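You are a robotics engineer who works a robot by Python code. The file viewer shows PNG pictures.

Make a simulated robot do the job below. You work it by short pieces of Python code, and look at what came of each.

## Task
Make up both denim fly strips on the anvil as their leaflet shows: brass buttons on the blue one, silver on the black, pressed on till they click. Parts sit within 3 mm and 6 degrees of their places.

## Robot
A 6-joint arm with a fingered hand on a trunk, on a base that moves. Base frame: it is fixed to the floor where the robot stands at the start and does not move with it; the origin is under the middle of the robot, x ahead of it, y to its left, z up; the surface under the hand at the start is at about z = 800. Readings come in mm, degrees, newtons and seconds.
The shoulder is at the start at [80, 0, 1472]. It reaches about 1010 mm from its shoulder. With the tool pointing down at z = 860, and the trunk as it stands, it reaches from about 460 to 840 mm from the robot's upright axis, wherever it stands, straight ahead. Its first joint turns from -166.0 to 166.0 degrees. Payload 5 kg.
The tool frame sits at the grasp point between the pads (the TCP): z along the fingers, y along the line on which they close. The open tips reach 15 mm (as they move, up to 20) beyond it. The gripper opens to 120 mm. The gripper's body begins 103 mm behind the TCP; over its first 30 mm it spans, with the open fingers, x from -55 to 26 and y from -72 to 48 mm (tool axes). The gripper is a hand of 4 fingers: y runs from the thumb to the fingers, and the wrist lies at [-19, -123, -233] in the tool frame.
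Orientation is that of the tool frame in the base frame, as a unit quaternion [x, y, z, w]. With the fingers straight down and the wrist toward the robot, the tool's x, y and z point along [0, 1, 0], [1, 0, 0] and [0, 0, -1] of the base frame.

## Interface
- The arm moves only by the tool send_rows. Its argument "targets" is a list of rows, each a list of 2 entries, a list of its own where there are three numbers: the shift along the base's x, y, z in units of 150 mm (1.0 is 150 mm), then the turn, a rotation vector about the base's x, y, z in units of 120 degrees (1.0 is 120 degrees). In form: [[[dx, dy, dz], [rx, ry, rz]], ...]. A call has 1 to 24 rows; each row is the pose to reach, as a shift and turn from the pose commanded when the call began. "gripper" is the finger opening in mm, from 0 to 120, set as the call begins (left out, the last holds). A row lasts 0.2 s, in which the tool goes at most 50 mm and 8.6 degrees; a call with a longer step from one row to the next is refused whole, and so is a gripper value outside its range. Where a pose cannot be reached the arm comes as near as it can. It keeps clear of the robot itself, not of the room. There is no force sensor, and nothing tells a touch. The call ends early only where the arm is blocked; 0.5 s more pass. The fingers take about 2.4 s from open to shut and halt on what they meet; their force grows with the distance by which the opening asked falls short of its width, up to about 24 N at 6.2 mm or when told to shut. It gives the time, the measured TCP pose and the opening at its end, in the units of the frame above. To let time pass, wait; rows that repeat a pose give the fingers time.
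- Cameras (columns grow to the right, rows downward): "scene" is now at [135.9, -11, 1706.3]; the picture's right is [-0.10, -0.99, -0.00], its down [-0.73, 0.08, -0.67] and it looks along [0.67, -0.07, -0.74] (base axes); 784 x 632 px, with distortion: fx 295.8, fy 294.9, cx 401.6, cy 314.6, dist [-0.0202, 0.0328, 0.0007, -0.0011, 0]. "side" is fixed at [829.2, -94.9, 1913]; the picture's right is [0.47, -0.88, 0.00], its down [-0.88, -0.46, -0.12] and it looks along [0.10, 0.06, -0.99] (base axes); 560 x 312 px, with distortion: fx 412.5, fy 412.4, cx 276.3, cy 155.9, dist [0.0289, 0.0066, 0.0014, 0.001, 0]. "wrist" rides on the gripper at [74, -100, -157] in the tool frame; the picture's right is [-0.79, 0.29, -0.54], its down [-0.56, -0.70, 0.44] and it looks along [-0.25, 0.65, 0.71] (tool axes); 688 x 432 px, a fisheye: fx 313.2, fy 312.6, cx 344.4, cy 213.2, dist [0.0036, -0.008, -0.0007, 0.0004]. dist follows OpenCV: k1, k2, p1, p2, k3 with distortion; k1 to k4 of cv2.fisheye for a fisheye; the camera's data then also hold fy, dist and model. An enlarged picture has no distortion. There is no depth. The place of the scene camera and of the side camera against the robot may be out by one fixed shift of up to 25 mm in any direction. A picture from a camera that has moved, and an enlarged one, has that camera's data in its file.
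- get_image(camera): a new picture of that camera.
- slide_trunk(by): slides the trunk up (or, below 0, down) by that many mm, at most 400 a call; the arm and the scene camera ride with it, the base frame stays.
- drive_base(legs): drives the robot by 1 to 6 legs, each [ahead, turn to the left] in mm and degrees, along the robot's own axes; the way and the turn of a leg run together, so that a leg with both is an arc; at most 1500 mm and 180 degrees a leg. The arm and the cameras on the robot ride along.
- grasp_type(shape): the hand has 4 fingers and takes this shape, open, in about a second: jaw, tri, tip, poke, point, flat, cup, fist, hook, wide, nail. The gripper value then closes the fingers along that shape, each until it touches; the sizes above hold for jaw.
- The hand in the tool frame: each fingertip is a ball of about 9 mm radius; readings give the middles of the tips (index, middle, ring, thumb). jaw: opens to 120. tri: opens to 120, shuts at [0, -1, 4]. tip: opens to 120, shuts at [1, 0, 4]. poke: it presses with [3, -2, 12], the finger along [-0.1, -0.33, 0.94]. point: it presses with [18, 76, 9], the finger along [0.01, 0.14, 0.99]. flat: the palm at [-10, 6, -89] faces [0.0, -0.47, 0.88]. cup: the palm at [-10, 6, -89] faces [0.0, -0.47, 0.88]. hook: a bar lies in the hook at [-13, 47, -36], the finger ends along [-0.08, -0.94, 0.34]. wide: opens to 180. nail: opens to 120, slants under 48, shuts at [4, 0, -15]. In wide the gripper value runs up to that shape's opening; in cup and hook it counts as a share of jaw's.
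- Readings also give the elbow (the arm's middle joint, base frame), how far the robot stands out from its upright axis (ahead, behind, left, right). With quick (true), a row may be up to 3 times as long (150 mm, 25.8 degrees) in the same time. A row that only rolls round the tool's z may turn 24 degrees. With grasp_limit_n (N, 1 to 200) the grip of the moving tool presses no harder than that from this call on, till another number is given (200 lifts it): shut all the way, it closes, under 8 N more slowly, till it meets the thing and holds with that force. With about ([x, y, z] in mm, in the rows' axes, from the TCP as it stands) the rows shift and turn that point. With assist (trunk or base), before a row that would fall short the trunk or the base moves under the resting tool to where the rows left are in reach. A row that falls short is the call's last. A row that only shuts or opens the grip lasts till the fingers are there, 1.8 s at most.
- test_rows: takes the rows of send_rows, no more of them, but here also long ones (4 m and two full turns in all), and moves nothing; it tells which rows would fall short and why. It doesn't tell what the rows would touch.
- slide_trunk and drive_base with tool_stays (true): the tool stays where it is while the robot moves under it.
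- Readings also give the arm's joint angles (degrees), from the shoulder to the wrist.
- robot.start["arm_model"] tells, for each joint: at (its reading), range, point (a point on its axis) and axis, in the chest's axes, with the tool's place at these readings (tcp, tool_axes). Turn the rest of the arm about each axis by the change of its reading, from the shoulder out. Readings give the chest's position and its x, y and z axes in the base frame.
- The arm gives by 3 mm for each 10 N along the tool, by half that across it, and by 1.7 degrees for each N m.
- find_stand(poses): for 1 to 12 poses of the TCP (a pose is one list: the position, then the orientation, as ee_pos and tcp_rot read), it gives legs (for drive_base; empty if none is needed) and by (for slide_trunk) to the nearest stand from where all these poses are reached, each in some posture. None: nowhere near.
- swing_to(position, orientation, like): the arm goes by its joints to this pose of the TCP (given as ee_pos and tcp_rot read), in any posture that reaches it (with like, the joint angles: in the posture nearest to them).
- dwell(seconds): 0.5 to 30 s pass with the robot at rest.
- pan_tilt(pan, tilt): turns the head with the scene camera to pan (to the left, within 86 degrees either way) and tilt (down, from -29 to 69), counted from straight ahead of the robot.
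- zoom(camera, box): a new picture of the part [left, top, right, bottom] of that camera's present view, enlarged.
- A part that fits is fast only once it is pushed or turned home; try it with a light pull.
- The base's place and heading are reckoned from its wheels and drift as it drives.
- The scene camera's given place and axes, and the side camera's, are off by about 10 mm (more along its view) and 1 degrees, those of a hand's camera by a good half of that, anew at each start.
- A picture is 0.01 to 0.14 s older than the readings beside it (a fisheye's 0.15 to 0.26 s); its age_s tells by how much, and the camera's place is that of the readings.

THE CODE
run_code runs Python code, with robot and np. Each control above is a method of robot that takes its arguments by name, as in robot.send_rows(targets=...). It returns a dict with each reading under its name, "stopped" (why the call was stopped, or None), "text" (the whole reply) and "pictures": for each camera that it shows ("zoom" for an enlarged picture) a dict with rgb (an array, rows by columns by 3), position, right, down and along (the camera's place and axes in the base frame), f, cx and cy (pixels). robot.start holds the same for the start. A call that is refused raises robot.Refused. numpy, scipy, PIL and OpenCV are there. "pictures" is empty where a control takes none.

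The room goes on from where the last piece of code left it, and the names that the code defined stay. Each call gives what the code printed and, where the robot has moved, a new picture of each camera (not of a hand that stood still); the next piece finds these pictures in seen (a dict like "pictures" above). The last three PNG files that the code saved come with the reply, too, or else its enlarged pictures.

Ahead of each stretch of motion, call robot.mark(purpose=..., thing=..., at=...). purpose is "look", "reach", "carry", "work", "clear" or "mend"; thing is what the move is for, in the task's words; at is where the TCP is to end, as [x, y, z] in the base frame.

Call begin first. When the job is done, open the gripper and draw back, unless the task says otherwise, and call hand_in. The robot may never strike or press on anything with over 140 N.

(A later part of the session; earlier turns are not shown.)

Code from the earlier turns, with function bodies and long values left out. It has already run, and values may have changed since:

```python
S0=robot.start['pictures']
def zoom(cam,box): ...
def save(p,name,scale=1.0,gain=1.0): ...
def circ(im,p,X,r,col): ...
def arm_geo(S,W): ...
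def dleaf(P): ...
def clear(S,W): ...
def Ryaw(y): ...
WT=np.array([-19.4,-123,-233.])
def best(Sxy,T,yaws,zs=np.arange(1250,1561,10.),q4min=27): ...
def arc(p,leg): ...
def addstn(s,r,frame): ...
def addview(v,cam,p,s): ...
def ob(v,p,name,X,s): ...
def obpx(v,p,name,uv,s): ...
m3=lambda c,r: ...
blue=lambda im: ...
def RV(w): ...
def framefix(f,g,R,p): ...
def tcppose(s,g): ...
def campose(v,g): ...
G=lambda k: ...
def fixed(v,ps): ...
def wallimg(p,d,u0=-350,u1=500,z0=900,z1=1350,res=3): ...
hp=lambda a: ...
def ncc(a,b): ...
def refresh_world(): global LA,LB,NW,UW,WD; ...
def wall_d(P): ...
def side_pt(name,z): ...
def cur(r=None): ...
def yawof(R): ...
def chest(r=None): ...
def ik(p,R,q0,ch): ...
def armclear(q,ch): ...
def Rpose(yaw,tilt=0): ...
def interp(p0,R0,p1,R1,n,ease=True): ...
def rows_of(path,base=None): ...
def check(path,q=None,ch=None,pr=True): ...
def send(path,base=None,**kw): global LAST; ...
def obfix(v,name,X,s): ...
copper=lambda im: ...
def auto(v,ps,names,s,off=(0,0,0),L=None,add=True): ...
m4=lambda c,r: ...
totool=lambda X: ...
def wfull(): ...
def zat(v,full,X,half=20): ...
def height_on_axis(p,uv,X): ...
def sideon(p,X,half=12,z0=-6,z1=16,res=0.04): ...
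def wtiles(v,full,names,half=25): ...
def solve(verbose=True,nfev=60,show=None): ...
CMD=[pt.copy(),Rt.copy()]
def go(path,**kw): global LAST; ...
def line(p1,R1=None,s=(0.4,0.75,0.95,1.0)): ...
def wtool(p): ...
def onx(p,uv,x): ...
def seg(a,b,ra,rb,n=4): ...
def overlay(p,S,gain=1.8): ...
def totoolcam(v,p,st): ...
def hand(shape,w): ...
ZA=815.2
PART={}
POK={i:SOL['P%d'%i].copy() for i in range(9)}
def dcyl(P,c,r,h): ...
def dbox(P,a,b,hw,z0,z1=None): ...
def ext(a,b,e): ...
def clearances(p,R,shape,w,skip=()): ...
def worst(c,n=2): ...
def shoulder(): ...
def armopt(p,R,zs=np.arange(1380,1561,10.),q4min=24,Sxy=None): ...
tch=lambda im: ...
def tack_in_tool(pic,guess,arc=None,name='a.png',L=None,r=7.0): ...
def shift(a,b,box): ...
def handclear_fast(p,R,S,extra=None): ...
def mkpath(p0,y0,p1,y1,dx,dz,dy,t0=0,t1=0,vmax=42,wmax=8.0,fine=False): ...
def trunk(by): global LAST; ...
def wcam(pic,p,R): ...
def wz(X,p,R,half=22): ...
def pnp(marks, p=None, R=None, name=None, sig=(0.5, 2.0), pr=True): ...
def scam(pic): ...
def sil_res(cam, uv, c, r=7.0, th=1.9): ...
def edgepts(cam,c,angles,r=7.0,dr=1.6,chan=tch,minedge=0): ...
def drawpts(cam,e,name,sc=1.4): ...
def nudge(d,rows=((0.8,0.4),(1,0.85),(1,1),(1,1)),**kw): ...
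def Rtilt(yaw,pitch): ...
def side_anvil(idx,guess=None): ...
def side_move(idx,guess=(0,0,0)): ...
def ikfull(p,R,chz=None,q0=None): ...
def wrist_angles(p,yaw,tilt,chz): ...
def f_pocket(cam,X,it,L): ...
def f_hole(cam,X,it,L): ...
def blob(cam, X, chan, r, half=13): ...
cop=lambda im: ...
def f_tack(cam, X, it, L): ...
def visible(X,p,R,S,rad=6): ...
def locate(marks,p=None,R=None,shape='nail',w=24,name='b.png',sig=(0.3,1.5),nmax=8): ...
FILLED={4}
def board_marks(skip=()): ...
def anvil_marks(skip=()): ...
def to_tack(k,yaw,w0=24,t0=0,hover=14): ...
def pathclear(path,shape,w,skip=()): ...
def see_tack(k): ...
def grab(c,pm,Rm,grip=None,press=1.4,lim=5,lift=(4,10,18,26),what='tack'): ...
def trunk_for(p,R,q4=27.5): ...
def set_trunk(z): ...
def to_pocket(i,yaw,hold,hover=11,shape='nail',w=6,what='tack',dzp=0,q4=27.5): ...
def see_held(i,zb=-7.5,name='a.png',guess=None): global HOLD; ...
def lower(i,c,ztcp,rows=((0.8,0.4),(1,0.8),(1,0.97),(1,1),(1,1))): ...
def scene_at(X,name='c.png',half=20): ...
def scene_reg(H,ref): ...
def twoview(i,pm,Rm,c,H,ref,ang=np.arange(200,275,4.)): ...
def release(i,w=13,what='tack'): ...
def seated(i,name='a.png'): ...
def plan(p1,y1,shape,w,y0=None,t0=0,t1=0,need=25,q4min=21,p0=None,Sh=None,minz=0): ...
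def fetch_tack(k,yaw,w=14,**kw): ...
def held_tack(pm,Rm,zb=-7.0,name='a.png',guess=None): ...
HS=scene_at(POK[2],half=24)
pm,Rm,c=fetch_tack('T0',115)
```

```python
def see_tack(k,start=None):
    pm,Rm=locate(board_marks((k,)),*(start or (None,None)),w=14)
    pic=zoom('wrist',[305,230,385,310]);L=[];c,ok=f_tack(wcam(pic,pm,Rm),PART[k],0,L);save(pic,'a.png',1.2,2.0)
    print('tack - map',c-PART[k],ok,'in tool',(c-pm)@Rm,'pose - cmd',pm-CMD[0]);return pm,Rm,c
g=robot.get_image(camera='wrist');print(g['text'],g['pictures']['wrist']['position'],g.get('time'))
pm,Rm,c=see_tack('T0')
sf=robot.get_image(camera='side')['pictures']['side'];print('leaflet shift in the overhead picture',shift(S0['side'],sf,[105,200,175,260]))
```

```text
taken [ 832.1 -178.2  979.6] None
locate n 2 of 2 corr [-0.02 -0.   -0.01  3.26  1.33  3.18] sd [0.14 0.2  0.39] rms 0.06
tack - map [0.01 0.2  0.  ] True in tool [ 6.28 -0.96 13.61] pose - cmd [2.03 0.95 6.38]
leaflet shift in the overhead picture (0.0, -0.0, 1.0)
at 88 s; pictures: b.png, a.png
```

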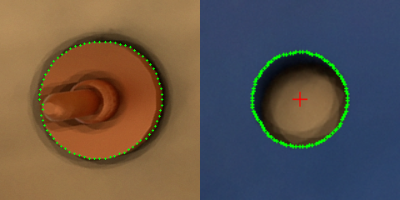

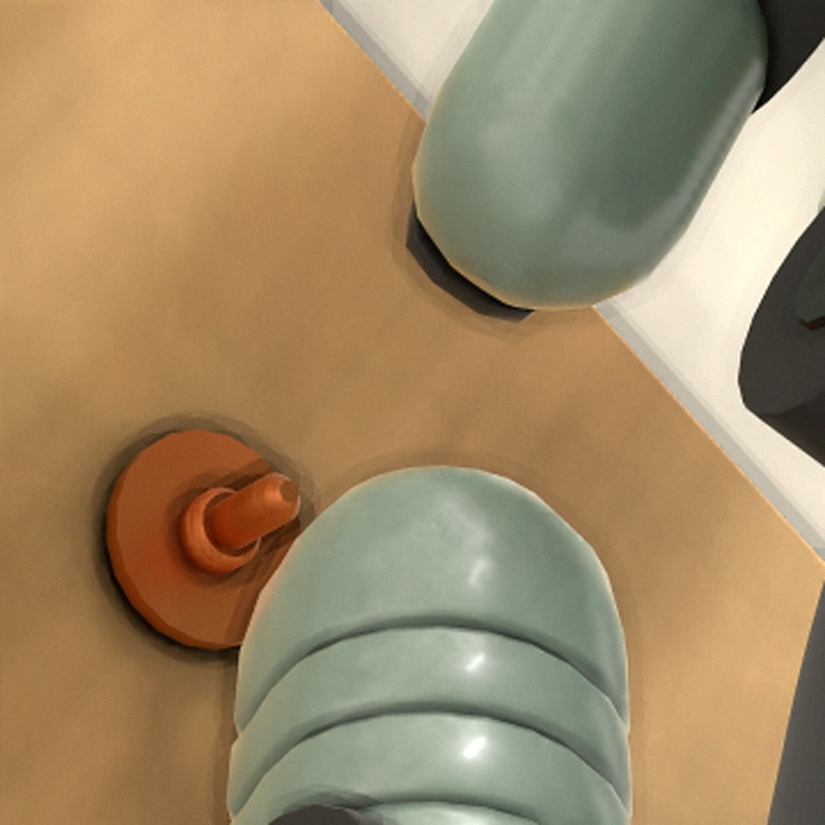

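```python
nudge([0,0,-4],rows=((1,0.6),(1,1),(1,1)))
pm,Rm,c=see_tack('T0')
```

```text
t 88.2 pos [859.2 -55.1 815. ] err [0.47 1.12 0.4 ] rot err [-0.05  0.22 -0.4 ] width 15.0 stopped None chest z 1558.8 q [12.9, 26.8, 0.0, 41.4, 31.6, -89.0, -126.0]
  tips [4.1, 16.5, -15.5] [3.0, -18.0, -16.9]
locate n 2 of 2 corr [-0.05 -0.07  0.14  1.   -1.32  1.42] sd [0.13 0.19 0.37] rms 0.11
tack - map [0.15 0.43 0.  ] True in tool [5.11 0.1  5.03] pose - cmd [ 1.47 -0.19  1.82]
at 88 s; pictures: scene, wrist, side, b.png, a.png
```

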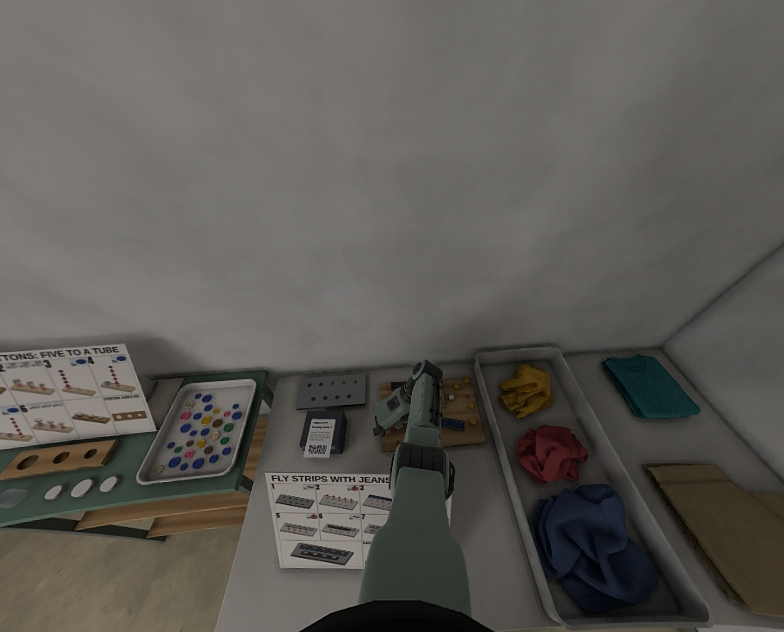

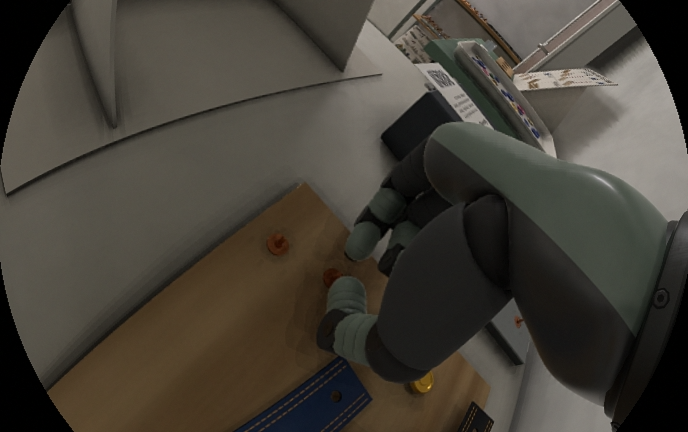

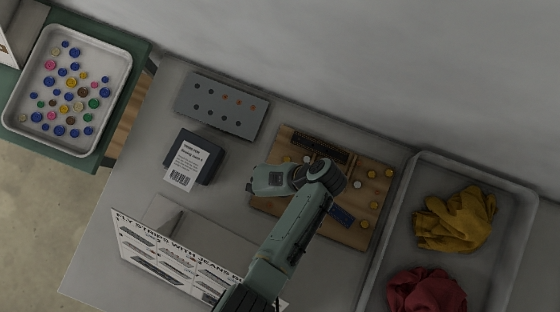

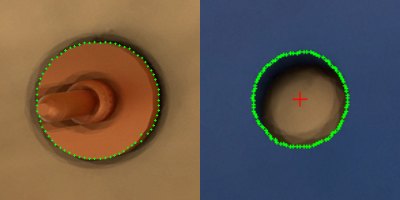

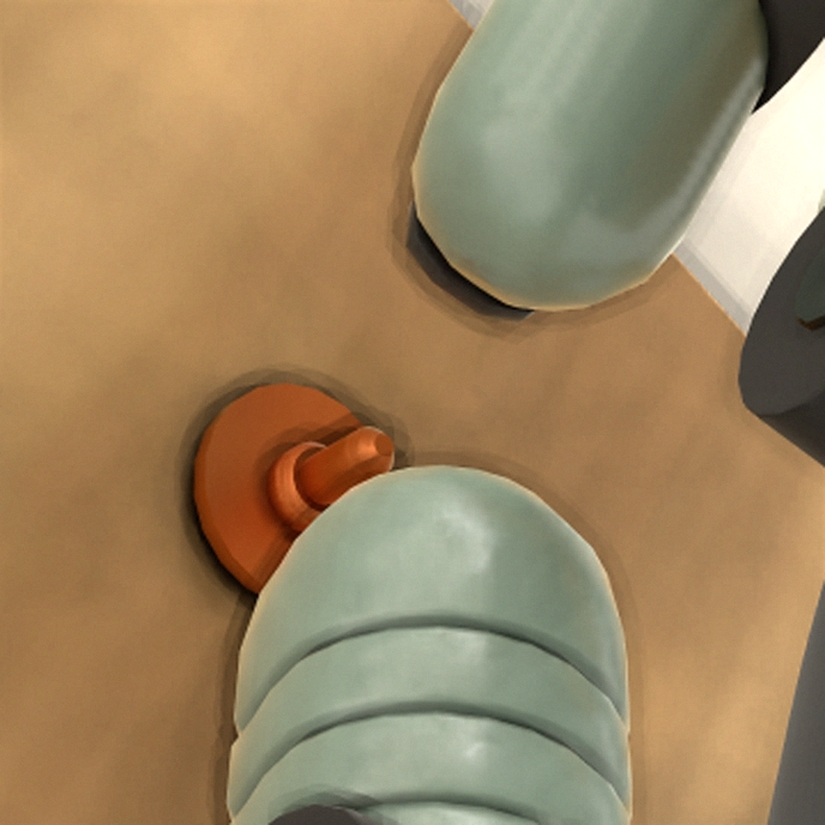

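```python
GRIP=np.array([3.7,-1.2,-6.8])
pm2=pm+[0,0,-0.6];c=c+Rm@np.array([0.28,-0.38,0])
pic=grab(c,pm2,Rm);PART.pop('T0')
p_,R_=cur();HOLD=(held_tack(p_,R_,-7.3,name='b.png')-p_)@R_
```

```text
t 89.5 pos [857.4 -54.8 803.2] err [-0.84  1.51  0.01] rot err [ 0.17  0.09 -0.14] width 15.7 stopped None chest z 1558.3 q [12.9, 28.3, 0.0, 36.2, 31.7, -85.8, -127.9]
  tips [5.9, 16.3, -15.7] [3.0, -18.0, -16.9]
t 90.6 pos [857.5 -54.5 803.3] err [-0.74  1.81  0.11] rot err [ 0.17  0.09 -0.14] width 7.8 stopped None chest z 1558.3 q [12.8, 28.2, 0.0, 36.2, 31.7, -85.8, -127.9]
  tips [6.0, 12.2, -15.1] [2.7, -15.7, -16.5]
t 91.9 pos [857.6 -54.7 829.1] err [-0.64  1.61 -0.09] rot err [ 0.05  0.07 -0.14] width 7.0 stopped None chest z 1558.3 q [12.7, 24.8, 0.0, 47.0, 31.6, -92.0, -123.9]
  tips [6.0, 12.2, -15.1] [3.4, -14.6, -16.2]
held tack in tool [ 4.05  0.1  -7.3 ] good 30 of 30
at 92 s; pictures: scene, wrist, side, a.png, b.png
```

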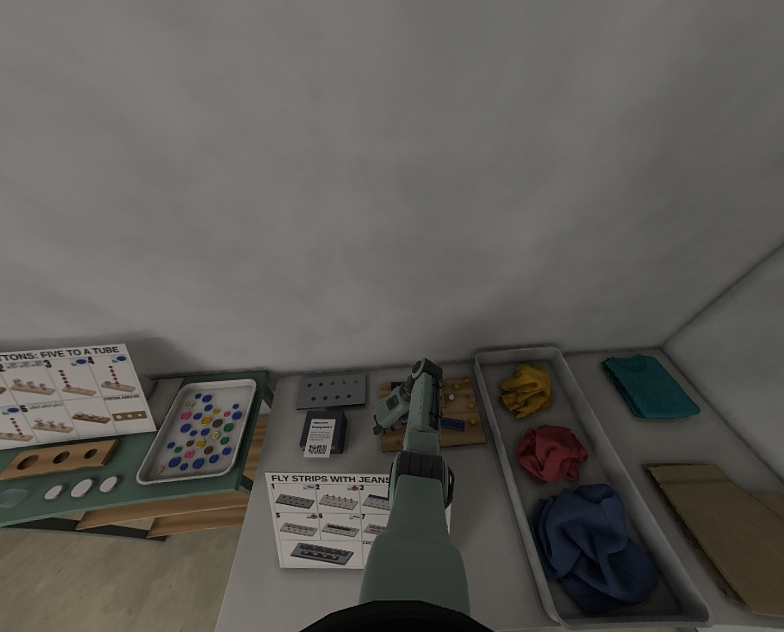

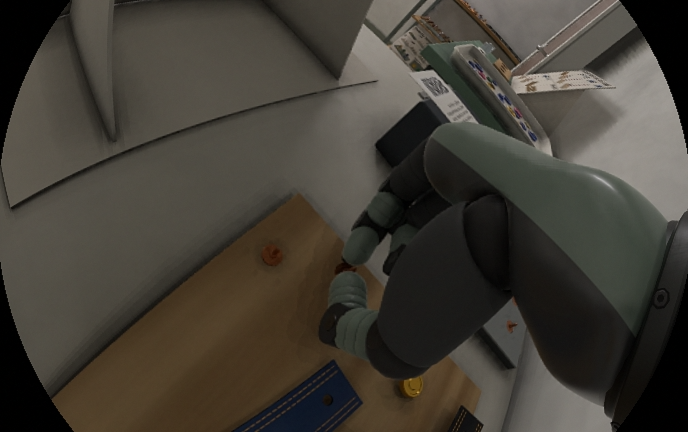

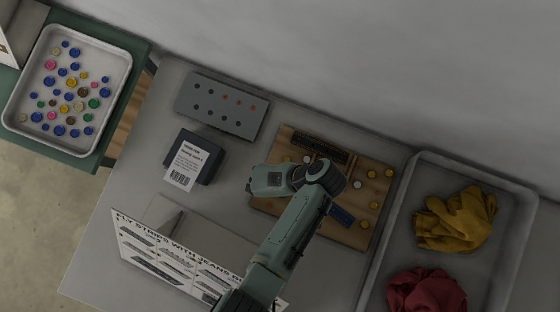

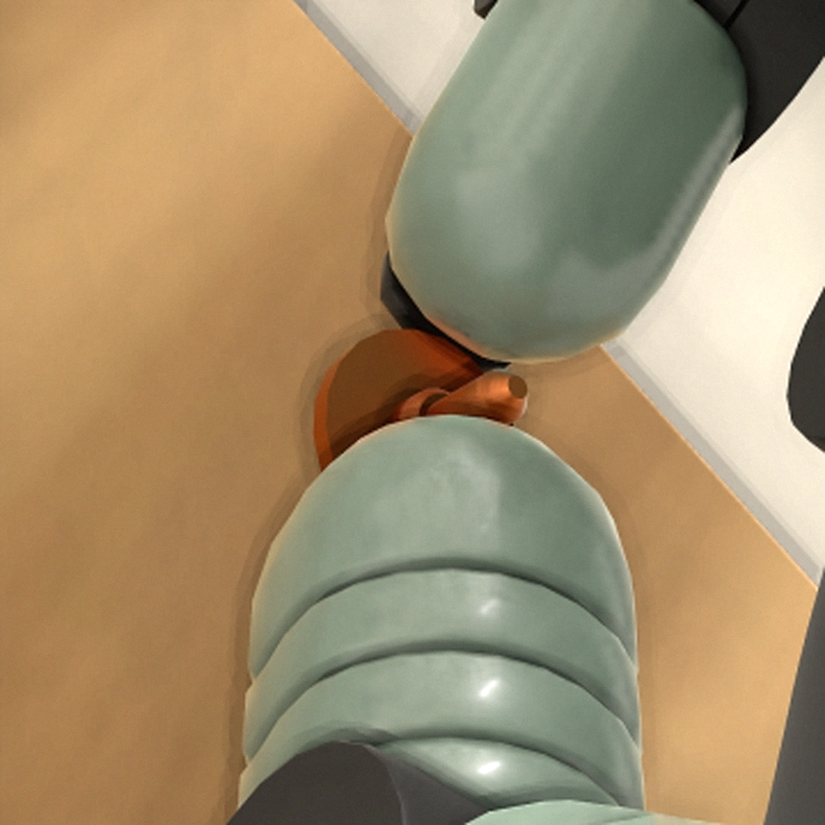

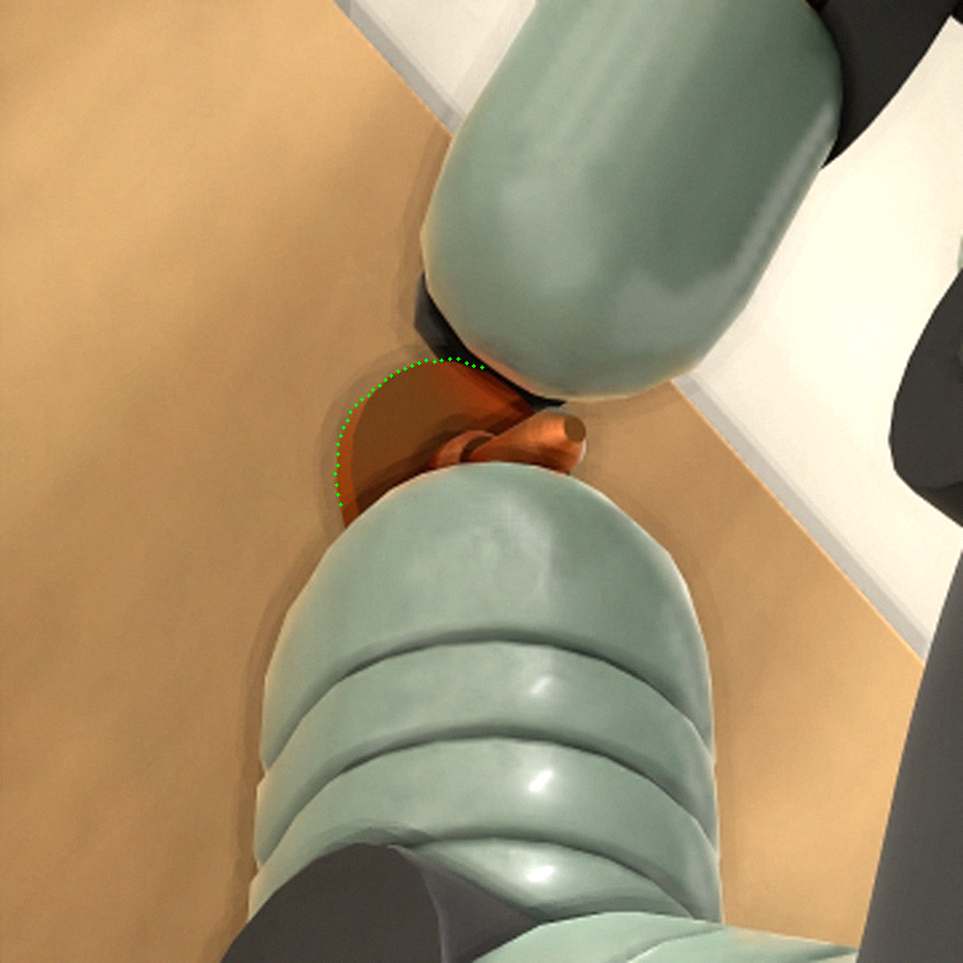

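```python
to_pocket(1,-22,HOLD)
pm,Rm,c=see_held(1,zb=-7.3)
```

```text
final wall 4 box 63 arm (array(24.95), np.float64(27.500000000000117)) drop 76.56652662279794
plan (dx,dz,dyaw) (20, 30, 20) short by 0 arm 24 hand 18 q4 35
20 23.338912477255093 (19, 'wall', 8.4)
t 96.5 pos [1011.1  214.5  894.4] err [-1.6  -0.27 -1.11] rot err [-0.13 -0.22 -0.02] width 6.5 stopped None chest z 1558.3 q [-29.0, 38.1, 0.0, 35.3, -37.5, -58.2, 74.9]
  tips [4.4, 11.7, -14.2] [3.4, -14.6, -16.2]
trunk -76.6 pos [1011.0, 215.9, 819.2] err [-1.7   1.13  0.29] chest z 1482.0 q [-29.0, 38.1, 0.0, 35.3, -37.5, -58.2, 74.8] None
locate n 2 of 2 corr [-0.05  0.03  0.14  1.02 -1.06 -1.03] sd [0.18 0.25 0.54] rms 0.18
held tack in tool [ 4.53 -0.21 -7.3 ] good 30 of 30
tcp [1012.02  214.84  818.17] tack - pocket [-2.31  0.46 10.23] pose - cmd [-0.68  0.07 -0.74]
at 98 s; pictures: scene, wrist, side, b.png, a.png
```

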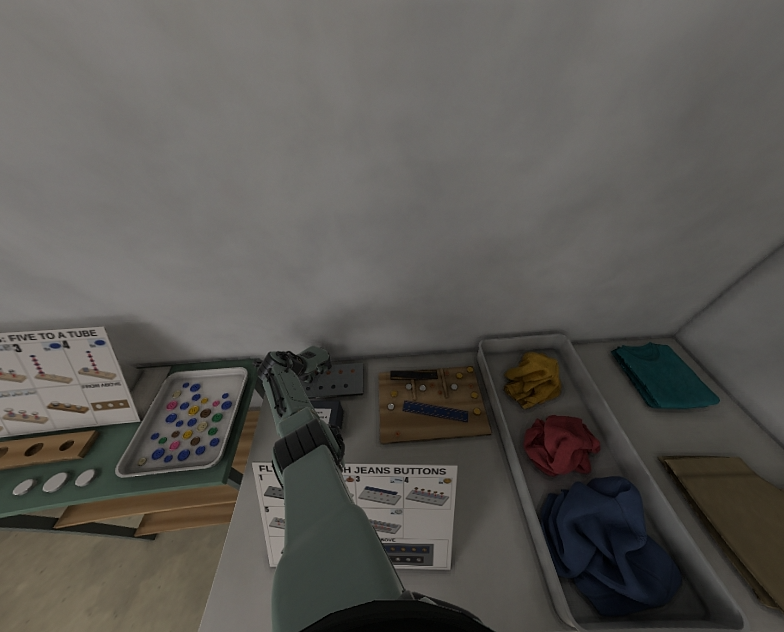

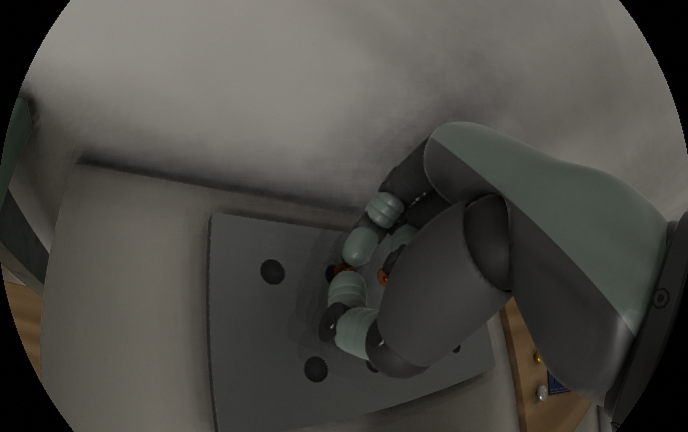

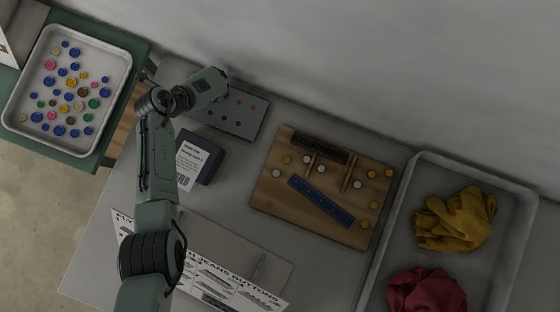

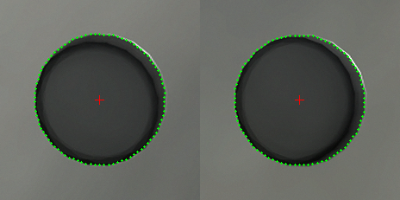

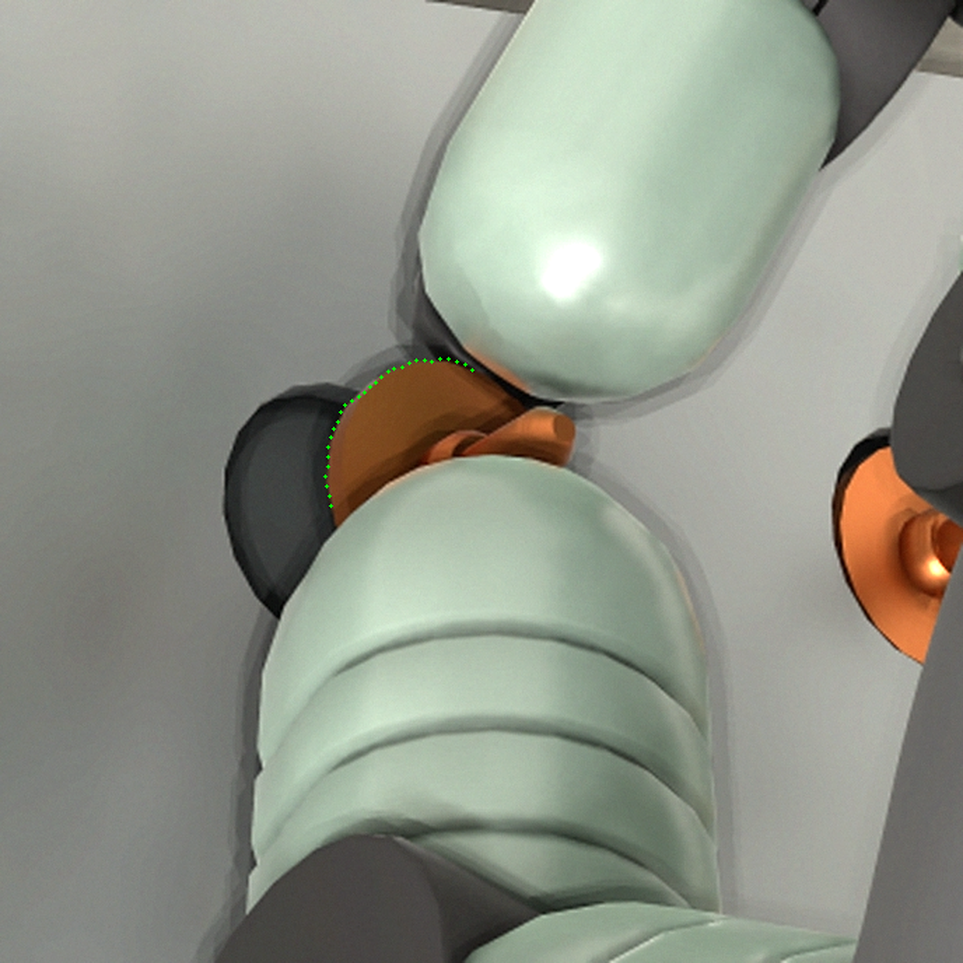

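```python
lower(1,c,ZA-6.1)
pm,Rm,c=see_held(1,zb=-7.3)
HS=scene_at(POK[1])
```

```text
t 99.0 pos [1014.3  213.7  810. ] err [-0.04 -0.68  0.9 ] rot err [ 0.05 -0.03 -0.14] width 6.5 stopped None chest z 1482.0 q [-28.7, 40.2, 0.0, 29.5, -39.0, -55.1, 77.4]
  tips [4.4, 11.7, -14.2] [3.4, -14.6, -16.2]
locate n 2 of 2 corr [-0.05  0.04  0.15 -0.33 -0.07 -0.83] sd [0.18 0.26 0.51] rms 0.13
held tack in tool [ 4.59 -0.19 -7.3 ] good 27 of 30
tcp [1013.97  213.63  809.17] tack - pocket [-0.33 -0.7   1.23] pose - cmd [-0.37 -0.75  0.07]
at 99 s; pictures: scene, wrist, side, b.png, a.png, c.png
```

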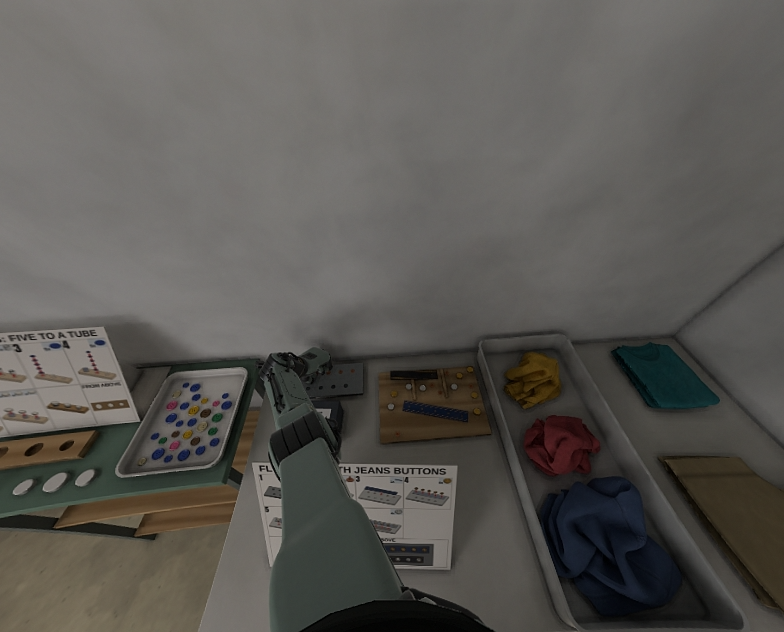

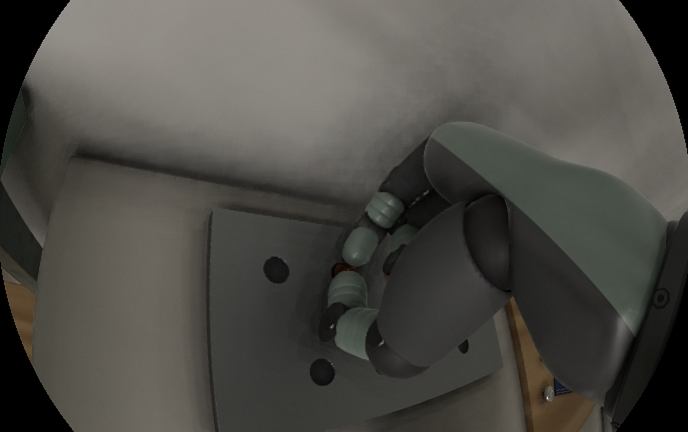

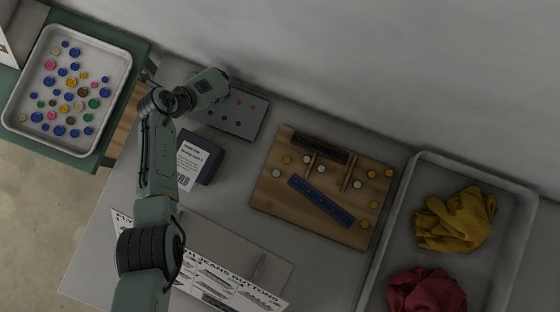

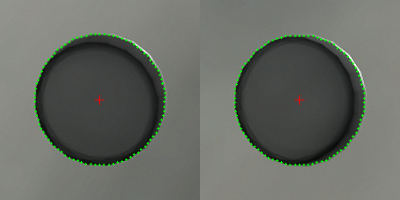

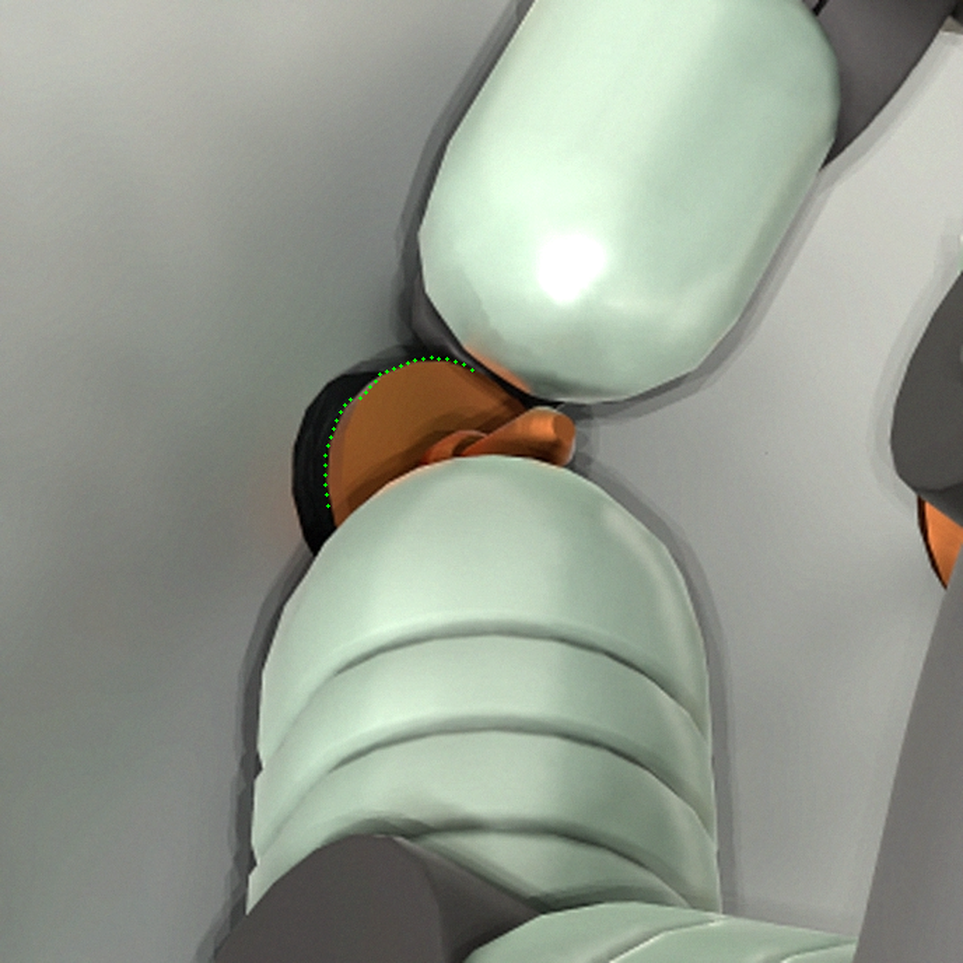

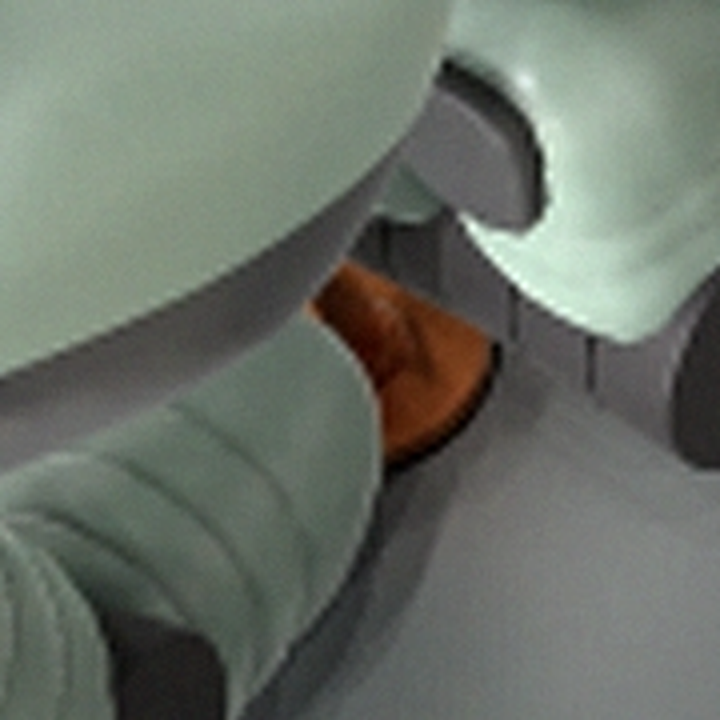

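```python
nudge([0.35,0.7,-1.0],rows=((1,0.7),(1,1),(1,1)))
pm,Rm,c=see_held(1,zb=-7.3)
```

```text
t 99.7 pos [1013.9  215.   807.7] err [-0.42  0.67 -0.47] rot err [ 0.05 -0.04 -0.15] width 6.5 stopped None chest z 1482.0 q [-28.8, 40.5, 0.0, 28.8, -39.2, -54.8, 77.8]
  tips [4.6, 11.6, -15.5] [3.4, -14.6, -16.2]
locate n 2 of 2 corr [-0.02  0.07  0.14  0.18 -0.3   0.24] sd [0.17 0.26 0.49] rms 0.11
held tack in tool [ 4.62 -0.24 -7.29] good 28 of 30
tcp [1014.08  214.7   807.94] tack - pocket [-0.25  0.41 -0.  ] pose - cmd [-0.24  0.37 -0.23]
at 100 s; pictures: scene, wrist, side, b.png, a.png
```

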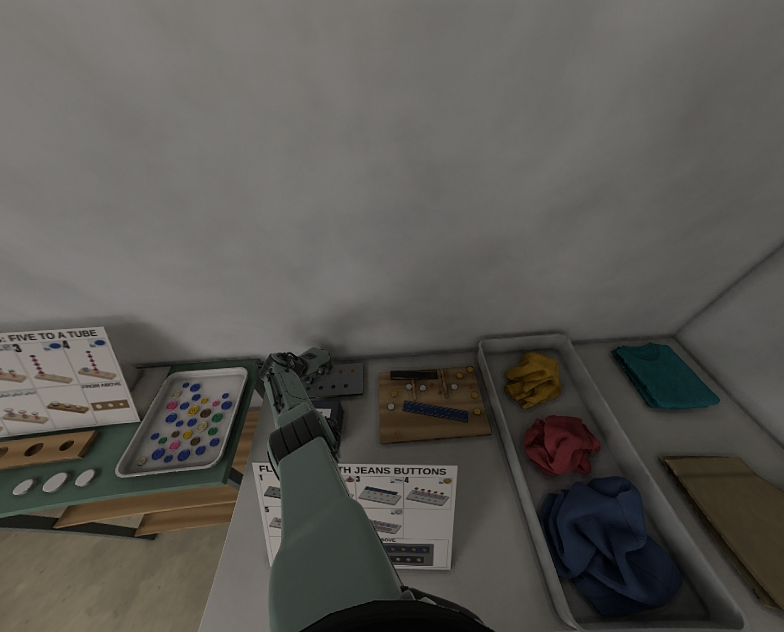

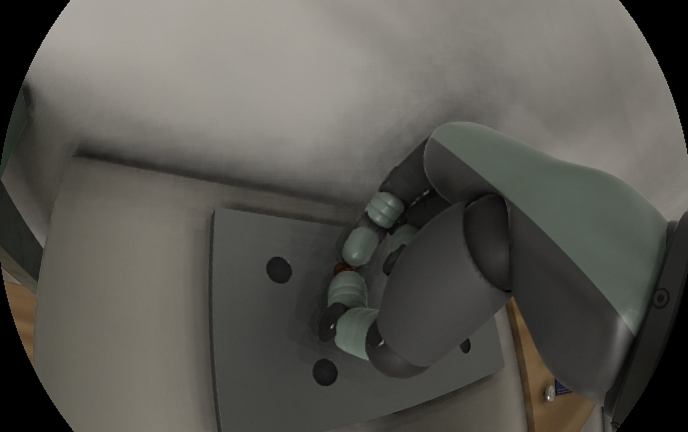

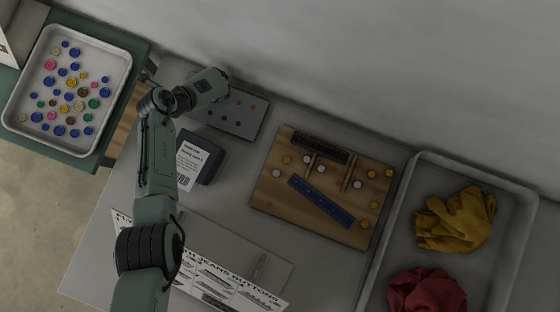

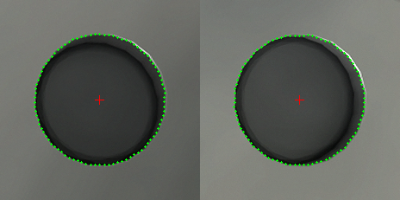

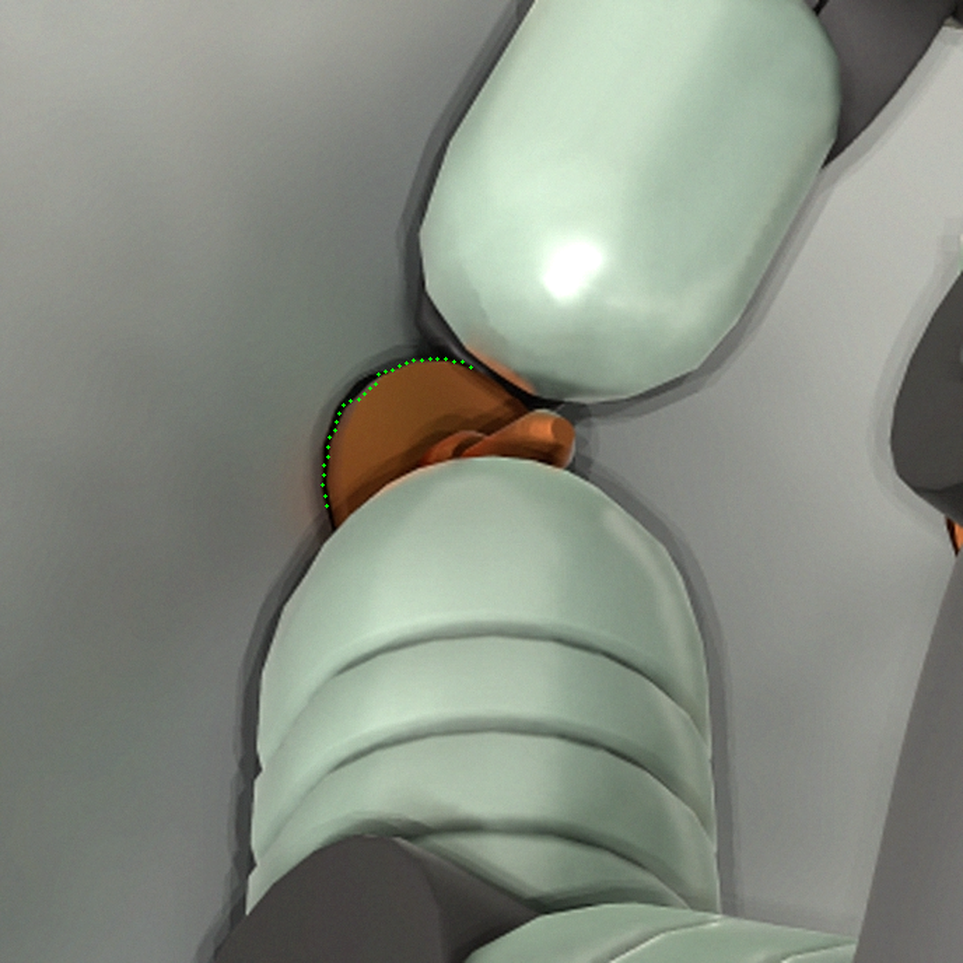

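```python
release(1,14)
pic=zoom('wrist',[320,245,375,300]);save(pic,'a.png',1.0,2.0)
HS=scene_at(POK[1])
```

```text
t 101.1 pos [1013.8  214.8  807.6] err [-0.28  0.1  -0.34] rot err [ 0.02 -0.07 -0.14] width 12.5 stopped None chest z 1482.0 q [-28.8, 40.5, 0.0, 28.7, -39.2, -54.8, 77.8]
  tips [4.2, 15.9, -14.9] [2.8, -17.2, -16.0]
at 101 s; pictures: scene, wrist, side, a.png, c.png
```

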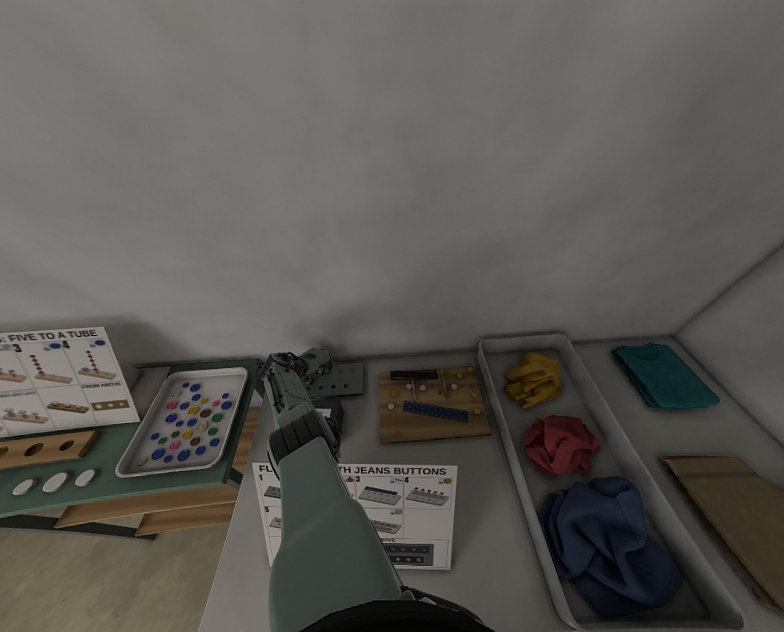

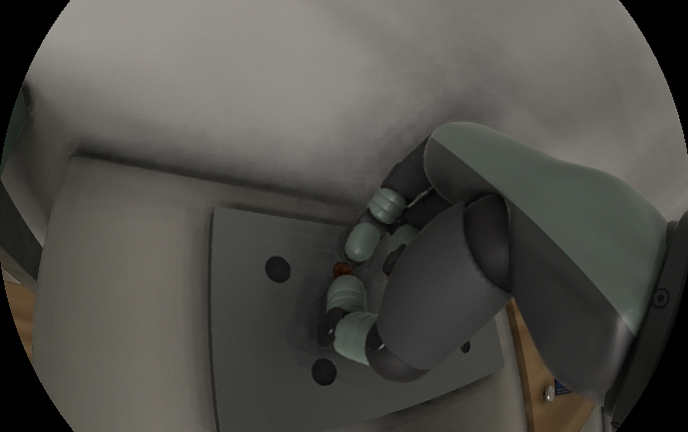

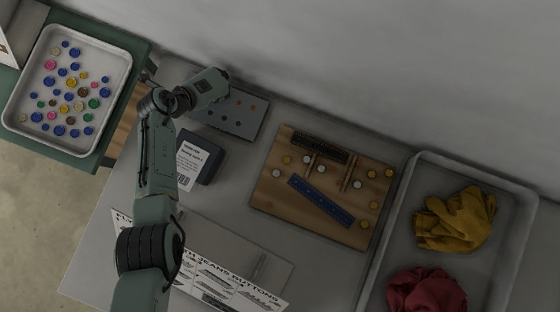

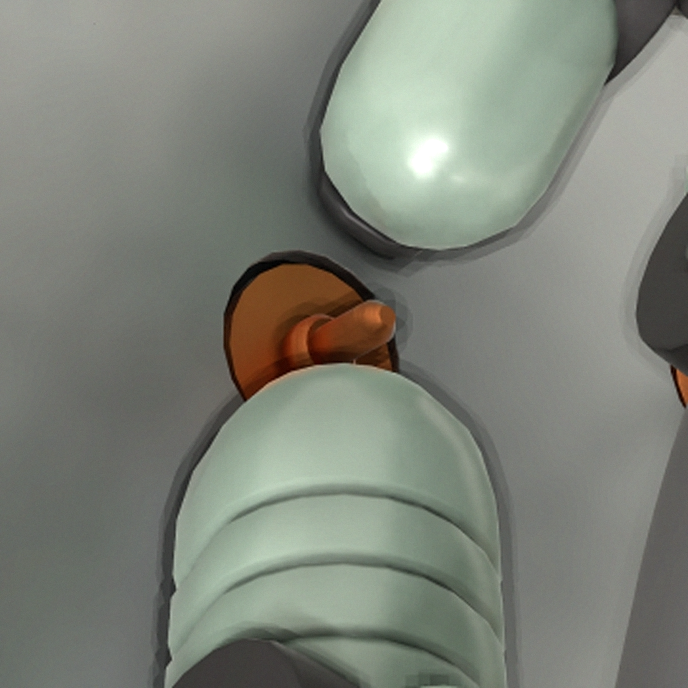

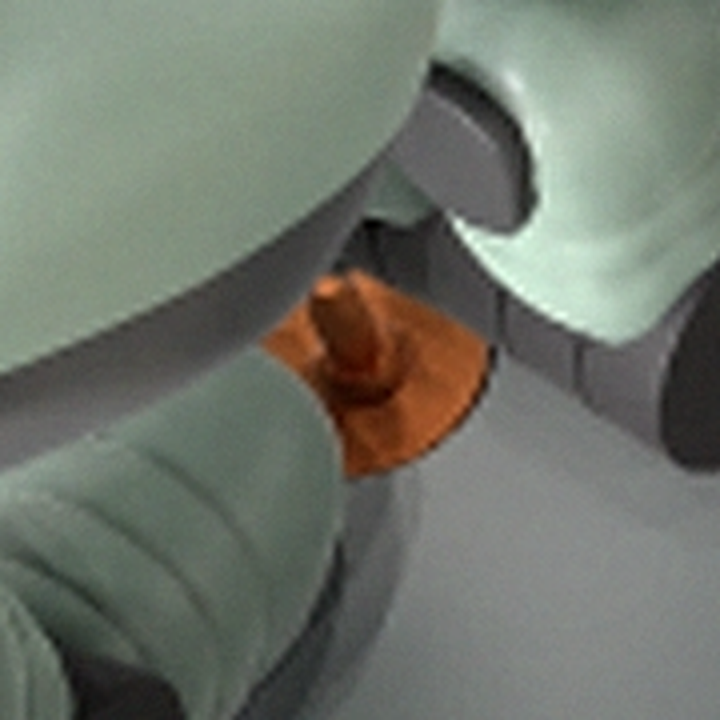

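```python
FILLED.add(1)
set_trunk(1558.5)
for k in ['T1','T5','T6','T7','T8']:
    out=[]
    for yaw in range(-200,200,10):
        R=Rpose(yaw);p=PART[k]-R@GRIP
        c=clearances(p,R,'nail',14,skip=(k,));m=min(c.items(),key=lambda kv:kv[1]);a=clear(shoulder(),p+R@WT)
        if m[1]>-2: out.append('%d:%s %.0f arm %.0f q4 %.0f'%(yaw,m[0],m[1],a[0],a[1]))
    print(k,' | '.join(out))
```

```text
trunk 76.6 pos [1013.0, 215.4, 884.4] err [-1.08  0.7  -0.14] chest z 1558.5 q [-28.8, 40.6, 0.0, 28.6, -39.2, -54.7, 77.9] None
T1 -200:blue 26 arm 52 q4 30 | -190:blue 26 arm 57 q4 28 | -180:S0 26 arm 57 q4 28 | -170:S0 25 arm 50 q4 30 | -160:S0 26 arm 39 q4 34 | -150:S0 28 arm 26 q4 38 | -140:S0 32 arm 12 q4 43 | -130:S0 38 arm -2 q4 48 | -120:S0 44 arm -14 q4 53 | -110:S0 51 arm -26 q4 58 | -100:S0 58 arm -36 q4 63 | -90:blue 59 arm -45 q4 67 | -80:blue 53 arm -50 q4 71 | -70:blue 48 arm -52 q4 75 | -60:leafH 33 arm -54 q4 79 | -50:leafH 19 arm -52 q4 82 | -40:leafH 8 arm -54 q4 84 | -30:leafH -0 arm -53 q4 86 | 10:leafH -1 arm -55 q4 87 | 20:leafH 7 arm -53 q4 86 | 30:leafH 17 arm -55 q4 84 | 40:leafH 31 arm -51 q4 81 | 50:S0 33 arm -55 q4 78 | 60:S0 33 arm -53 q4 75 | 70:S0 32 arm -50 q4 71 | 80:S0 33 arm -42 q4 67 | 90:S0 37 arm -33 q4 62 | 100:S0 40 arm -23 q4 57 | 110:blue 40 arm -10 q4 53 | 120:blue 35 arm 2 q4 48 | 130:blue 31 arm 16 q4 43 | 140:blue 28 arm 29 q4 38 | 150:blue 27 arm 42 q4 33 | 160:blue 26 arm 52 q4 30 | 170:blue 26 arm 57 q4 28 | 180:S0 26 arm 57 q4 28 | 190:S0 25 arm 50 q4 30
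T5 
T6 0:rib2 -1 arm 33 q4 34 | 10:S3 1 arm 52 q4 26 | 20:rib2 -1 arm -999 q4 12
T7 -40:S2 -2 arm -15 q4 55 | -30:black -1 arm -20 q4 57 | -20:black -2 arm -23 q4 58 | 80:rib2 -2 arm -999 q4 12
T8 -190:wall -1 arm -999 q4 12 | -180:wall -2 arm -999 q4 12 | -170:wall 1 arm -999 q4 12 | -160:rib2 1 arm -999 q4 12 | 0:rib2 -1 arm -32 q4 61 | 10:rib2 2 arm -27 q4 58 | 20:rib2 -1 arm -19 q4 54 | 170:wall -1 arm -999 q4 12 | 180:wall -2 arm -999 q4 12 | 190:wall 1 arm -999 q4 12
at 103 s; pictures: scene, wrist, side
```

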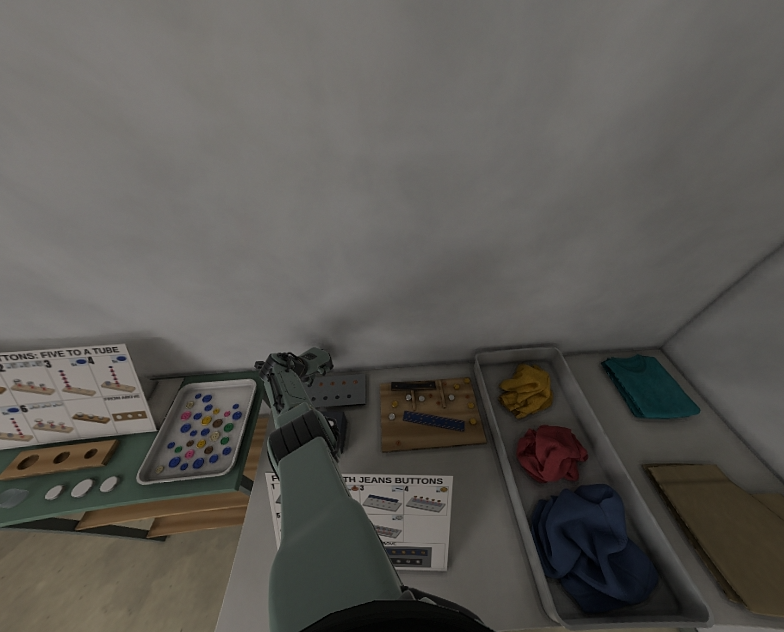

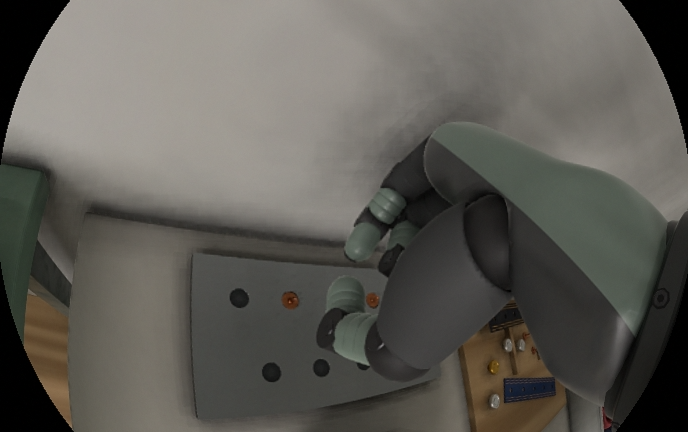

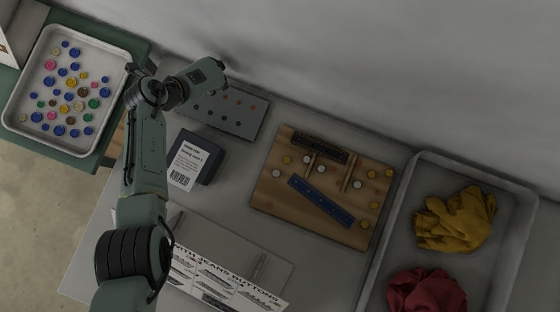

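```python
def go_long(path,**kw):
    while len(path)>24:
        n=min(24,len(path)-3); go(path[:n],**kw); path=path[n:]
    return go(path,**kw)
def fetch_tack(k,yaw,w=14,**kw):
    R=Rpose(yaw);print('at the tack',worst(clearances(PART[k]-R@GRIP,R,'nail',w,skip=(k,)),3),'arm',clear(shoulder(),PART[k]-R@GRIP+R@WT)[:2])
    path,goal,R=to_tack(k,yaw,w0=w)
    if len(path)==25: path=path[:-1]
    a=check(path,pr=False);pc=pathclear(path,'nail',w,(k,));print(len(path),a,pc);assert a[0]>12 and pc[2]>1.5
    go_long(path,**kw);return see_tack(k)
pm,Rm,c=fetch_tack('T1',137)
```

```text
at the tack blue 29 S0 47 rib1 67 arm (array(25.29), np.float64(39.101233219797855))
plan (dx,dz,dyaw) (20, 30, 20) short by 0 arm 20 hand 15 q4 28
24 (19.53453862229206, array([  11.07,   24.77,    0.  ,   45.07,   23.02,  -99.11, -142.45])) (0, 'wall', 5.6)
t 107.6 pos [818.6 -73.  820.2] err [-1.4  -0.31  1.6 ] rot err [-0.15  0.06 -0.23] width 13.8 stopped None chest z 1558.5 q [11.0, 24.5, 0.0, 45.6, 23.1, -99.4, -142.1]
  tips [4.2, 15.9, -14.9] [2.8, -17.2, -16.0]
locate: no marks
tack - map [-1.55 -0.12  0.  ] True in tool [ 3.63 -0.96  8.81] pose - cmd [-1.4  -0.31  1.6 ]
at 108 s; pictures: scene, wrist, side, a.png
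```

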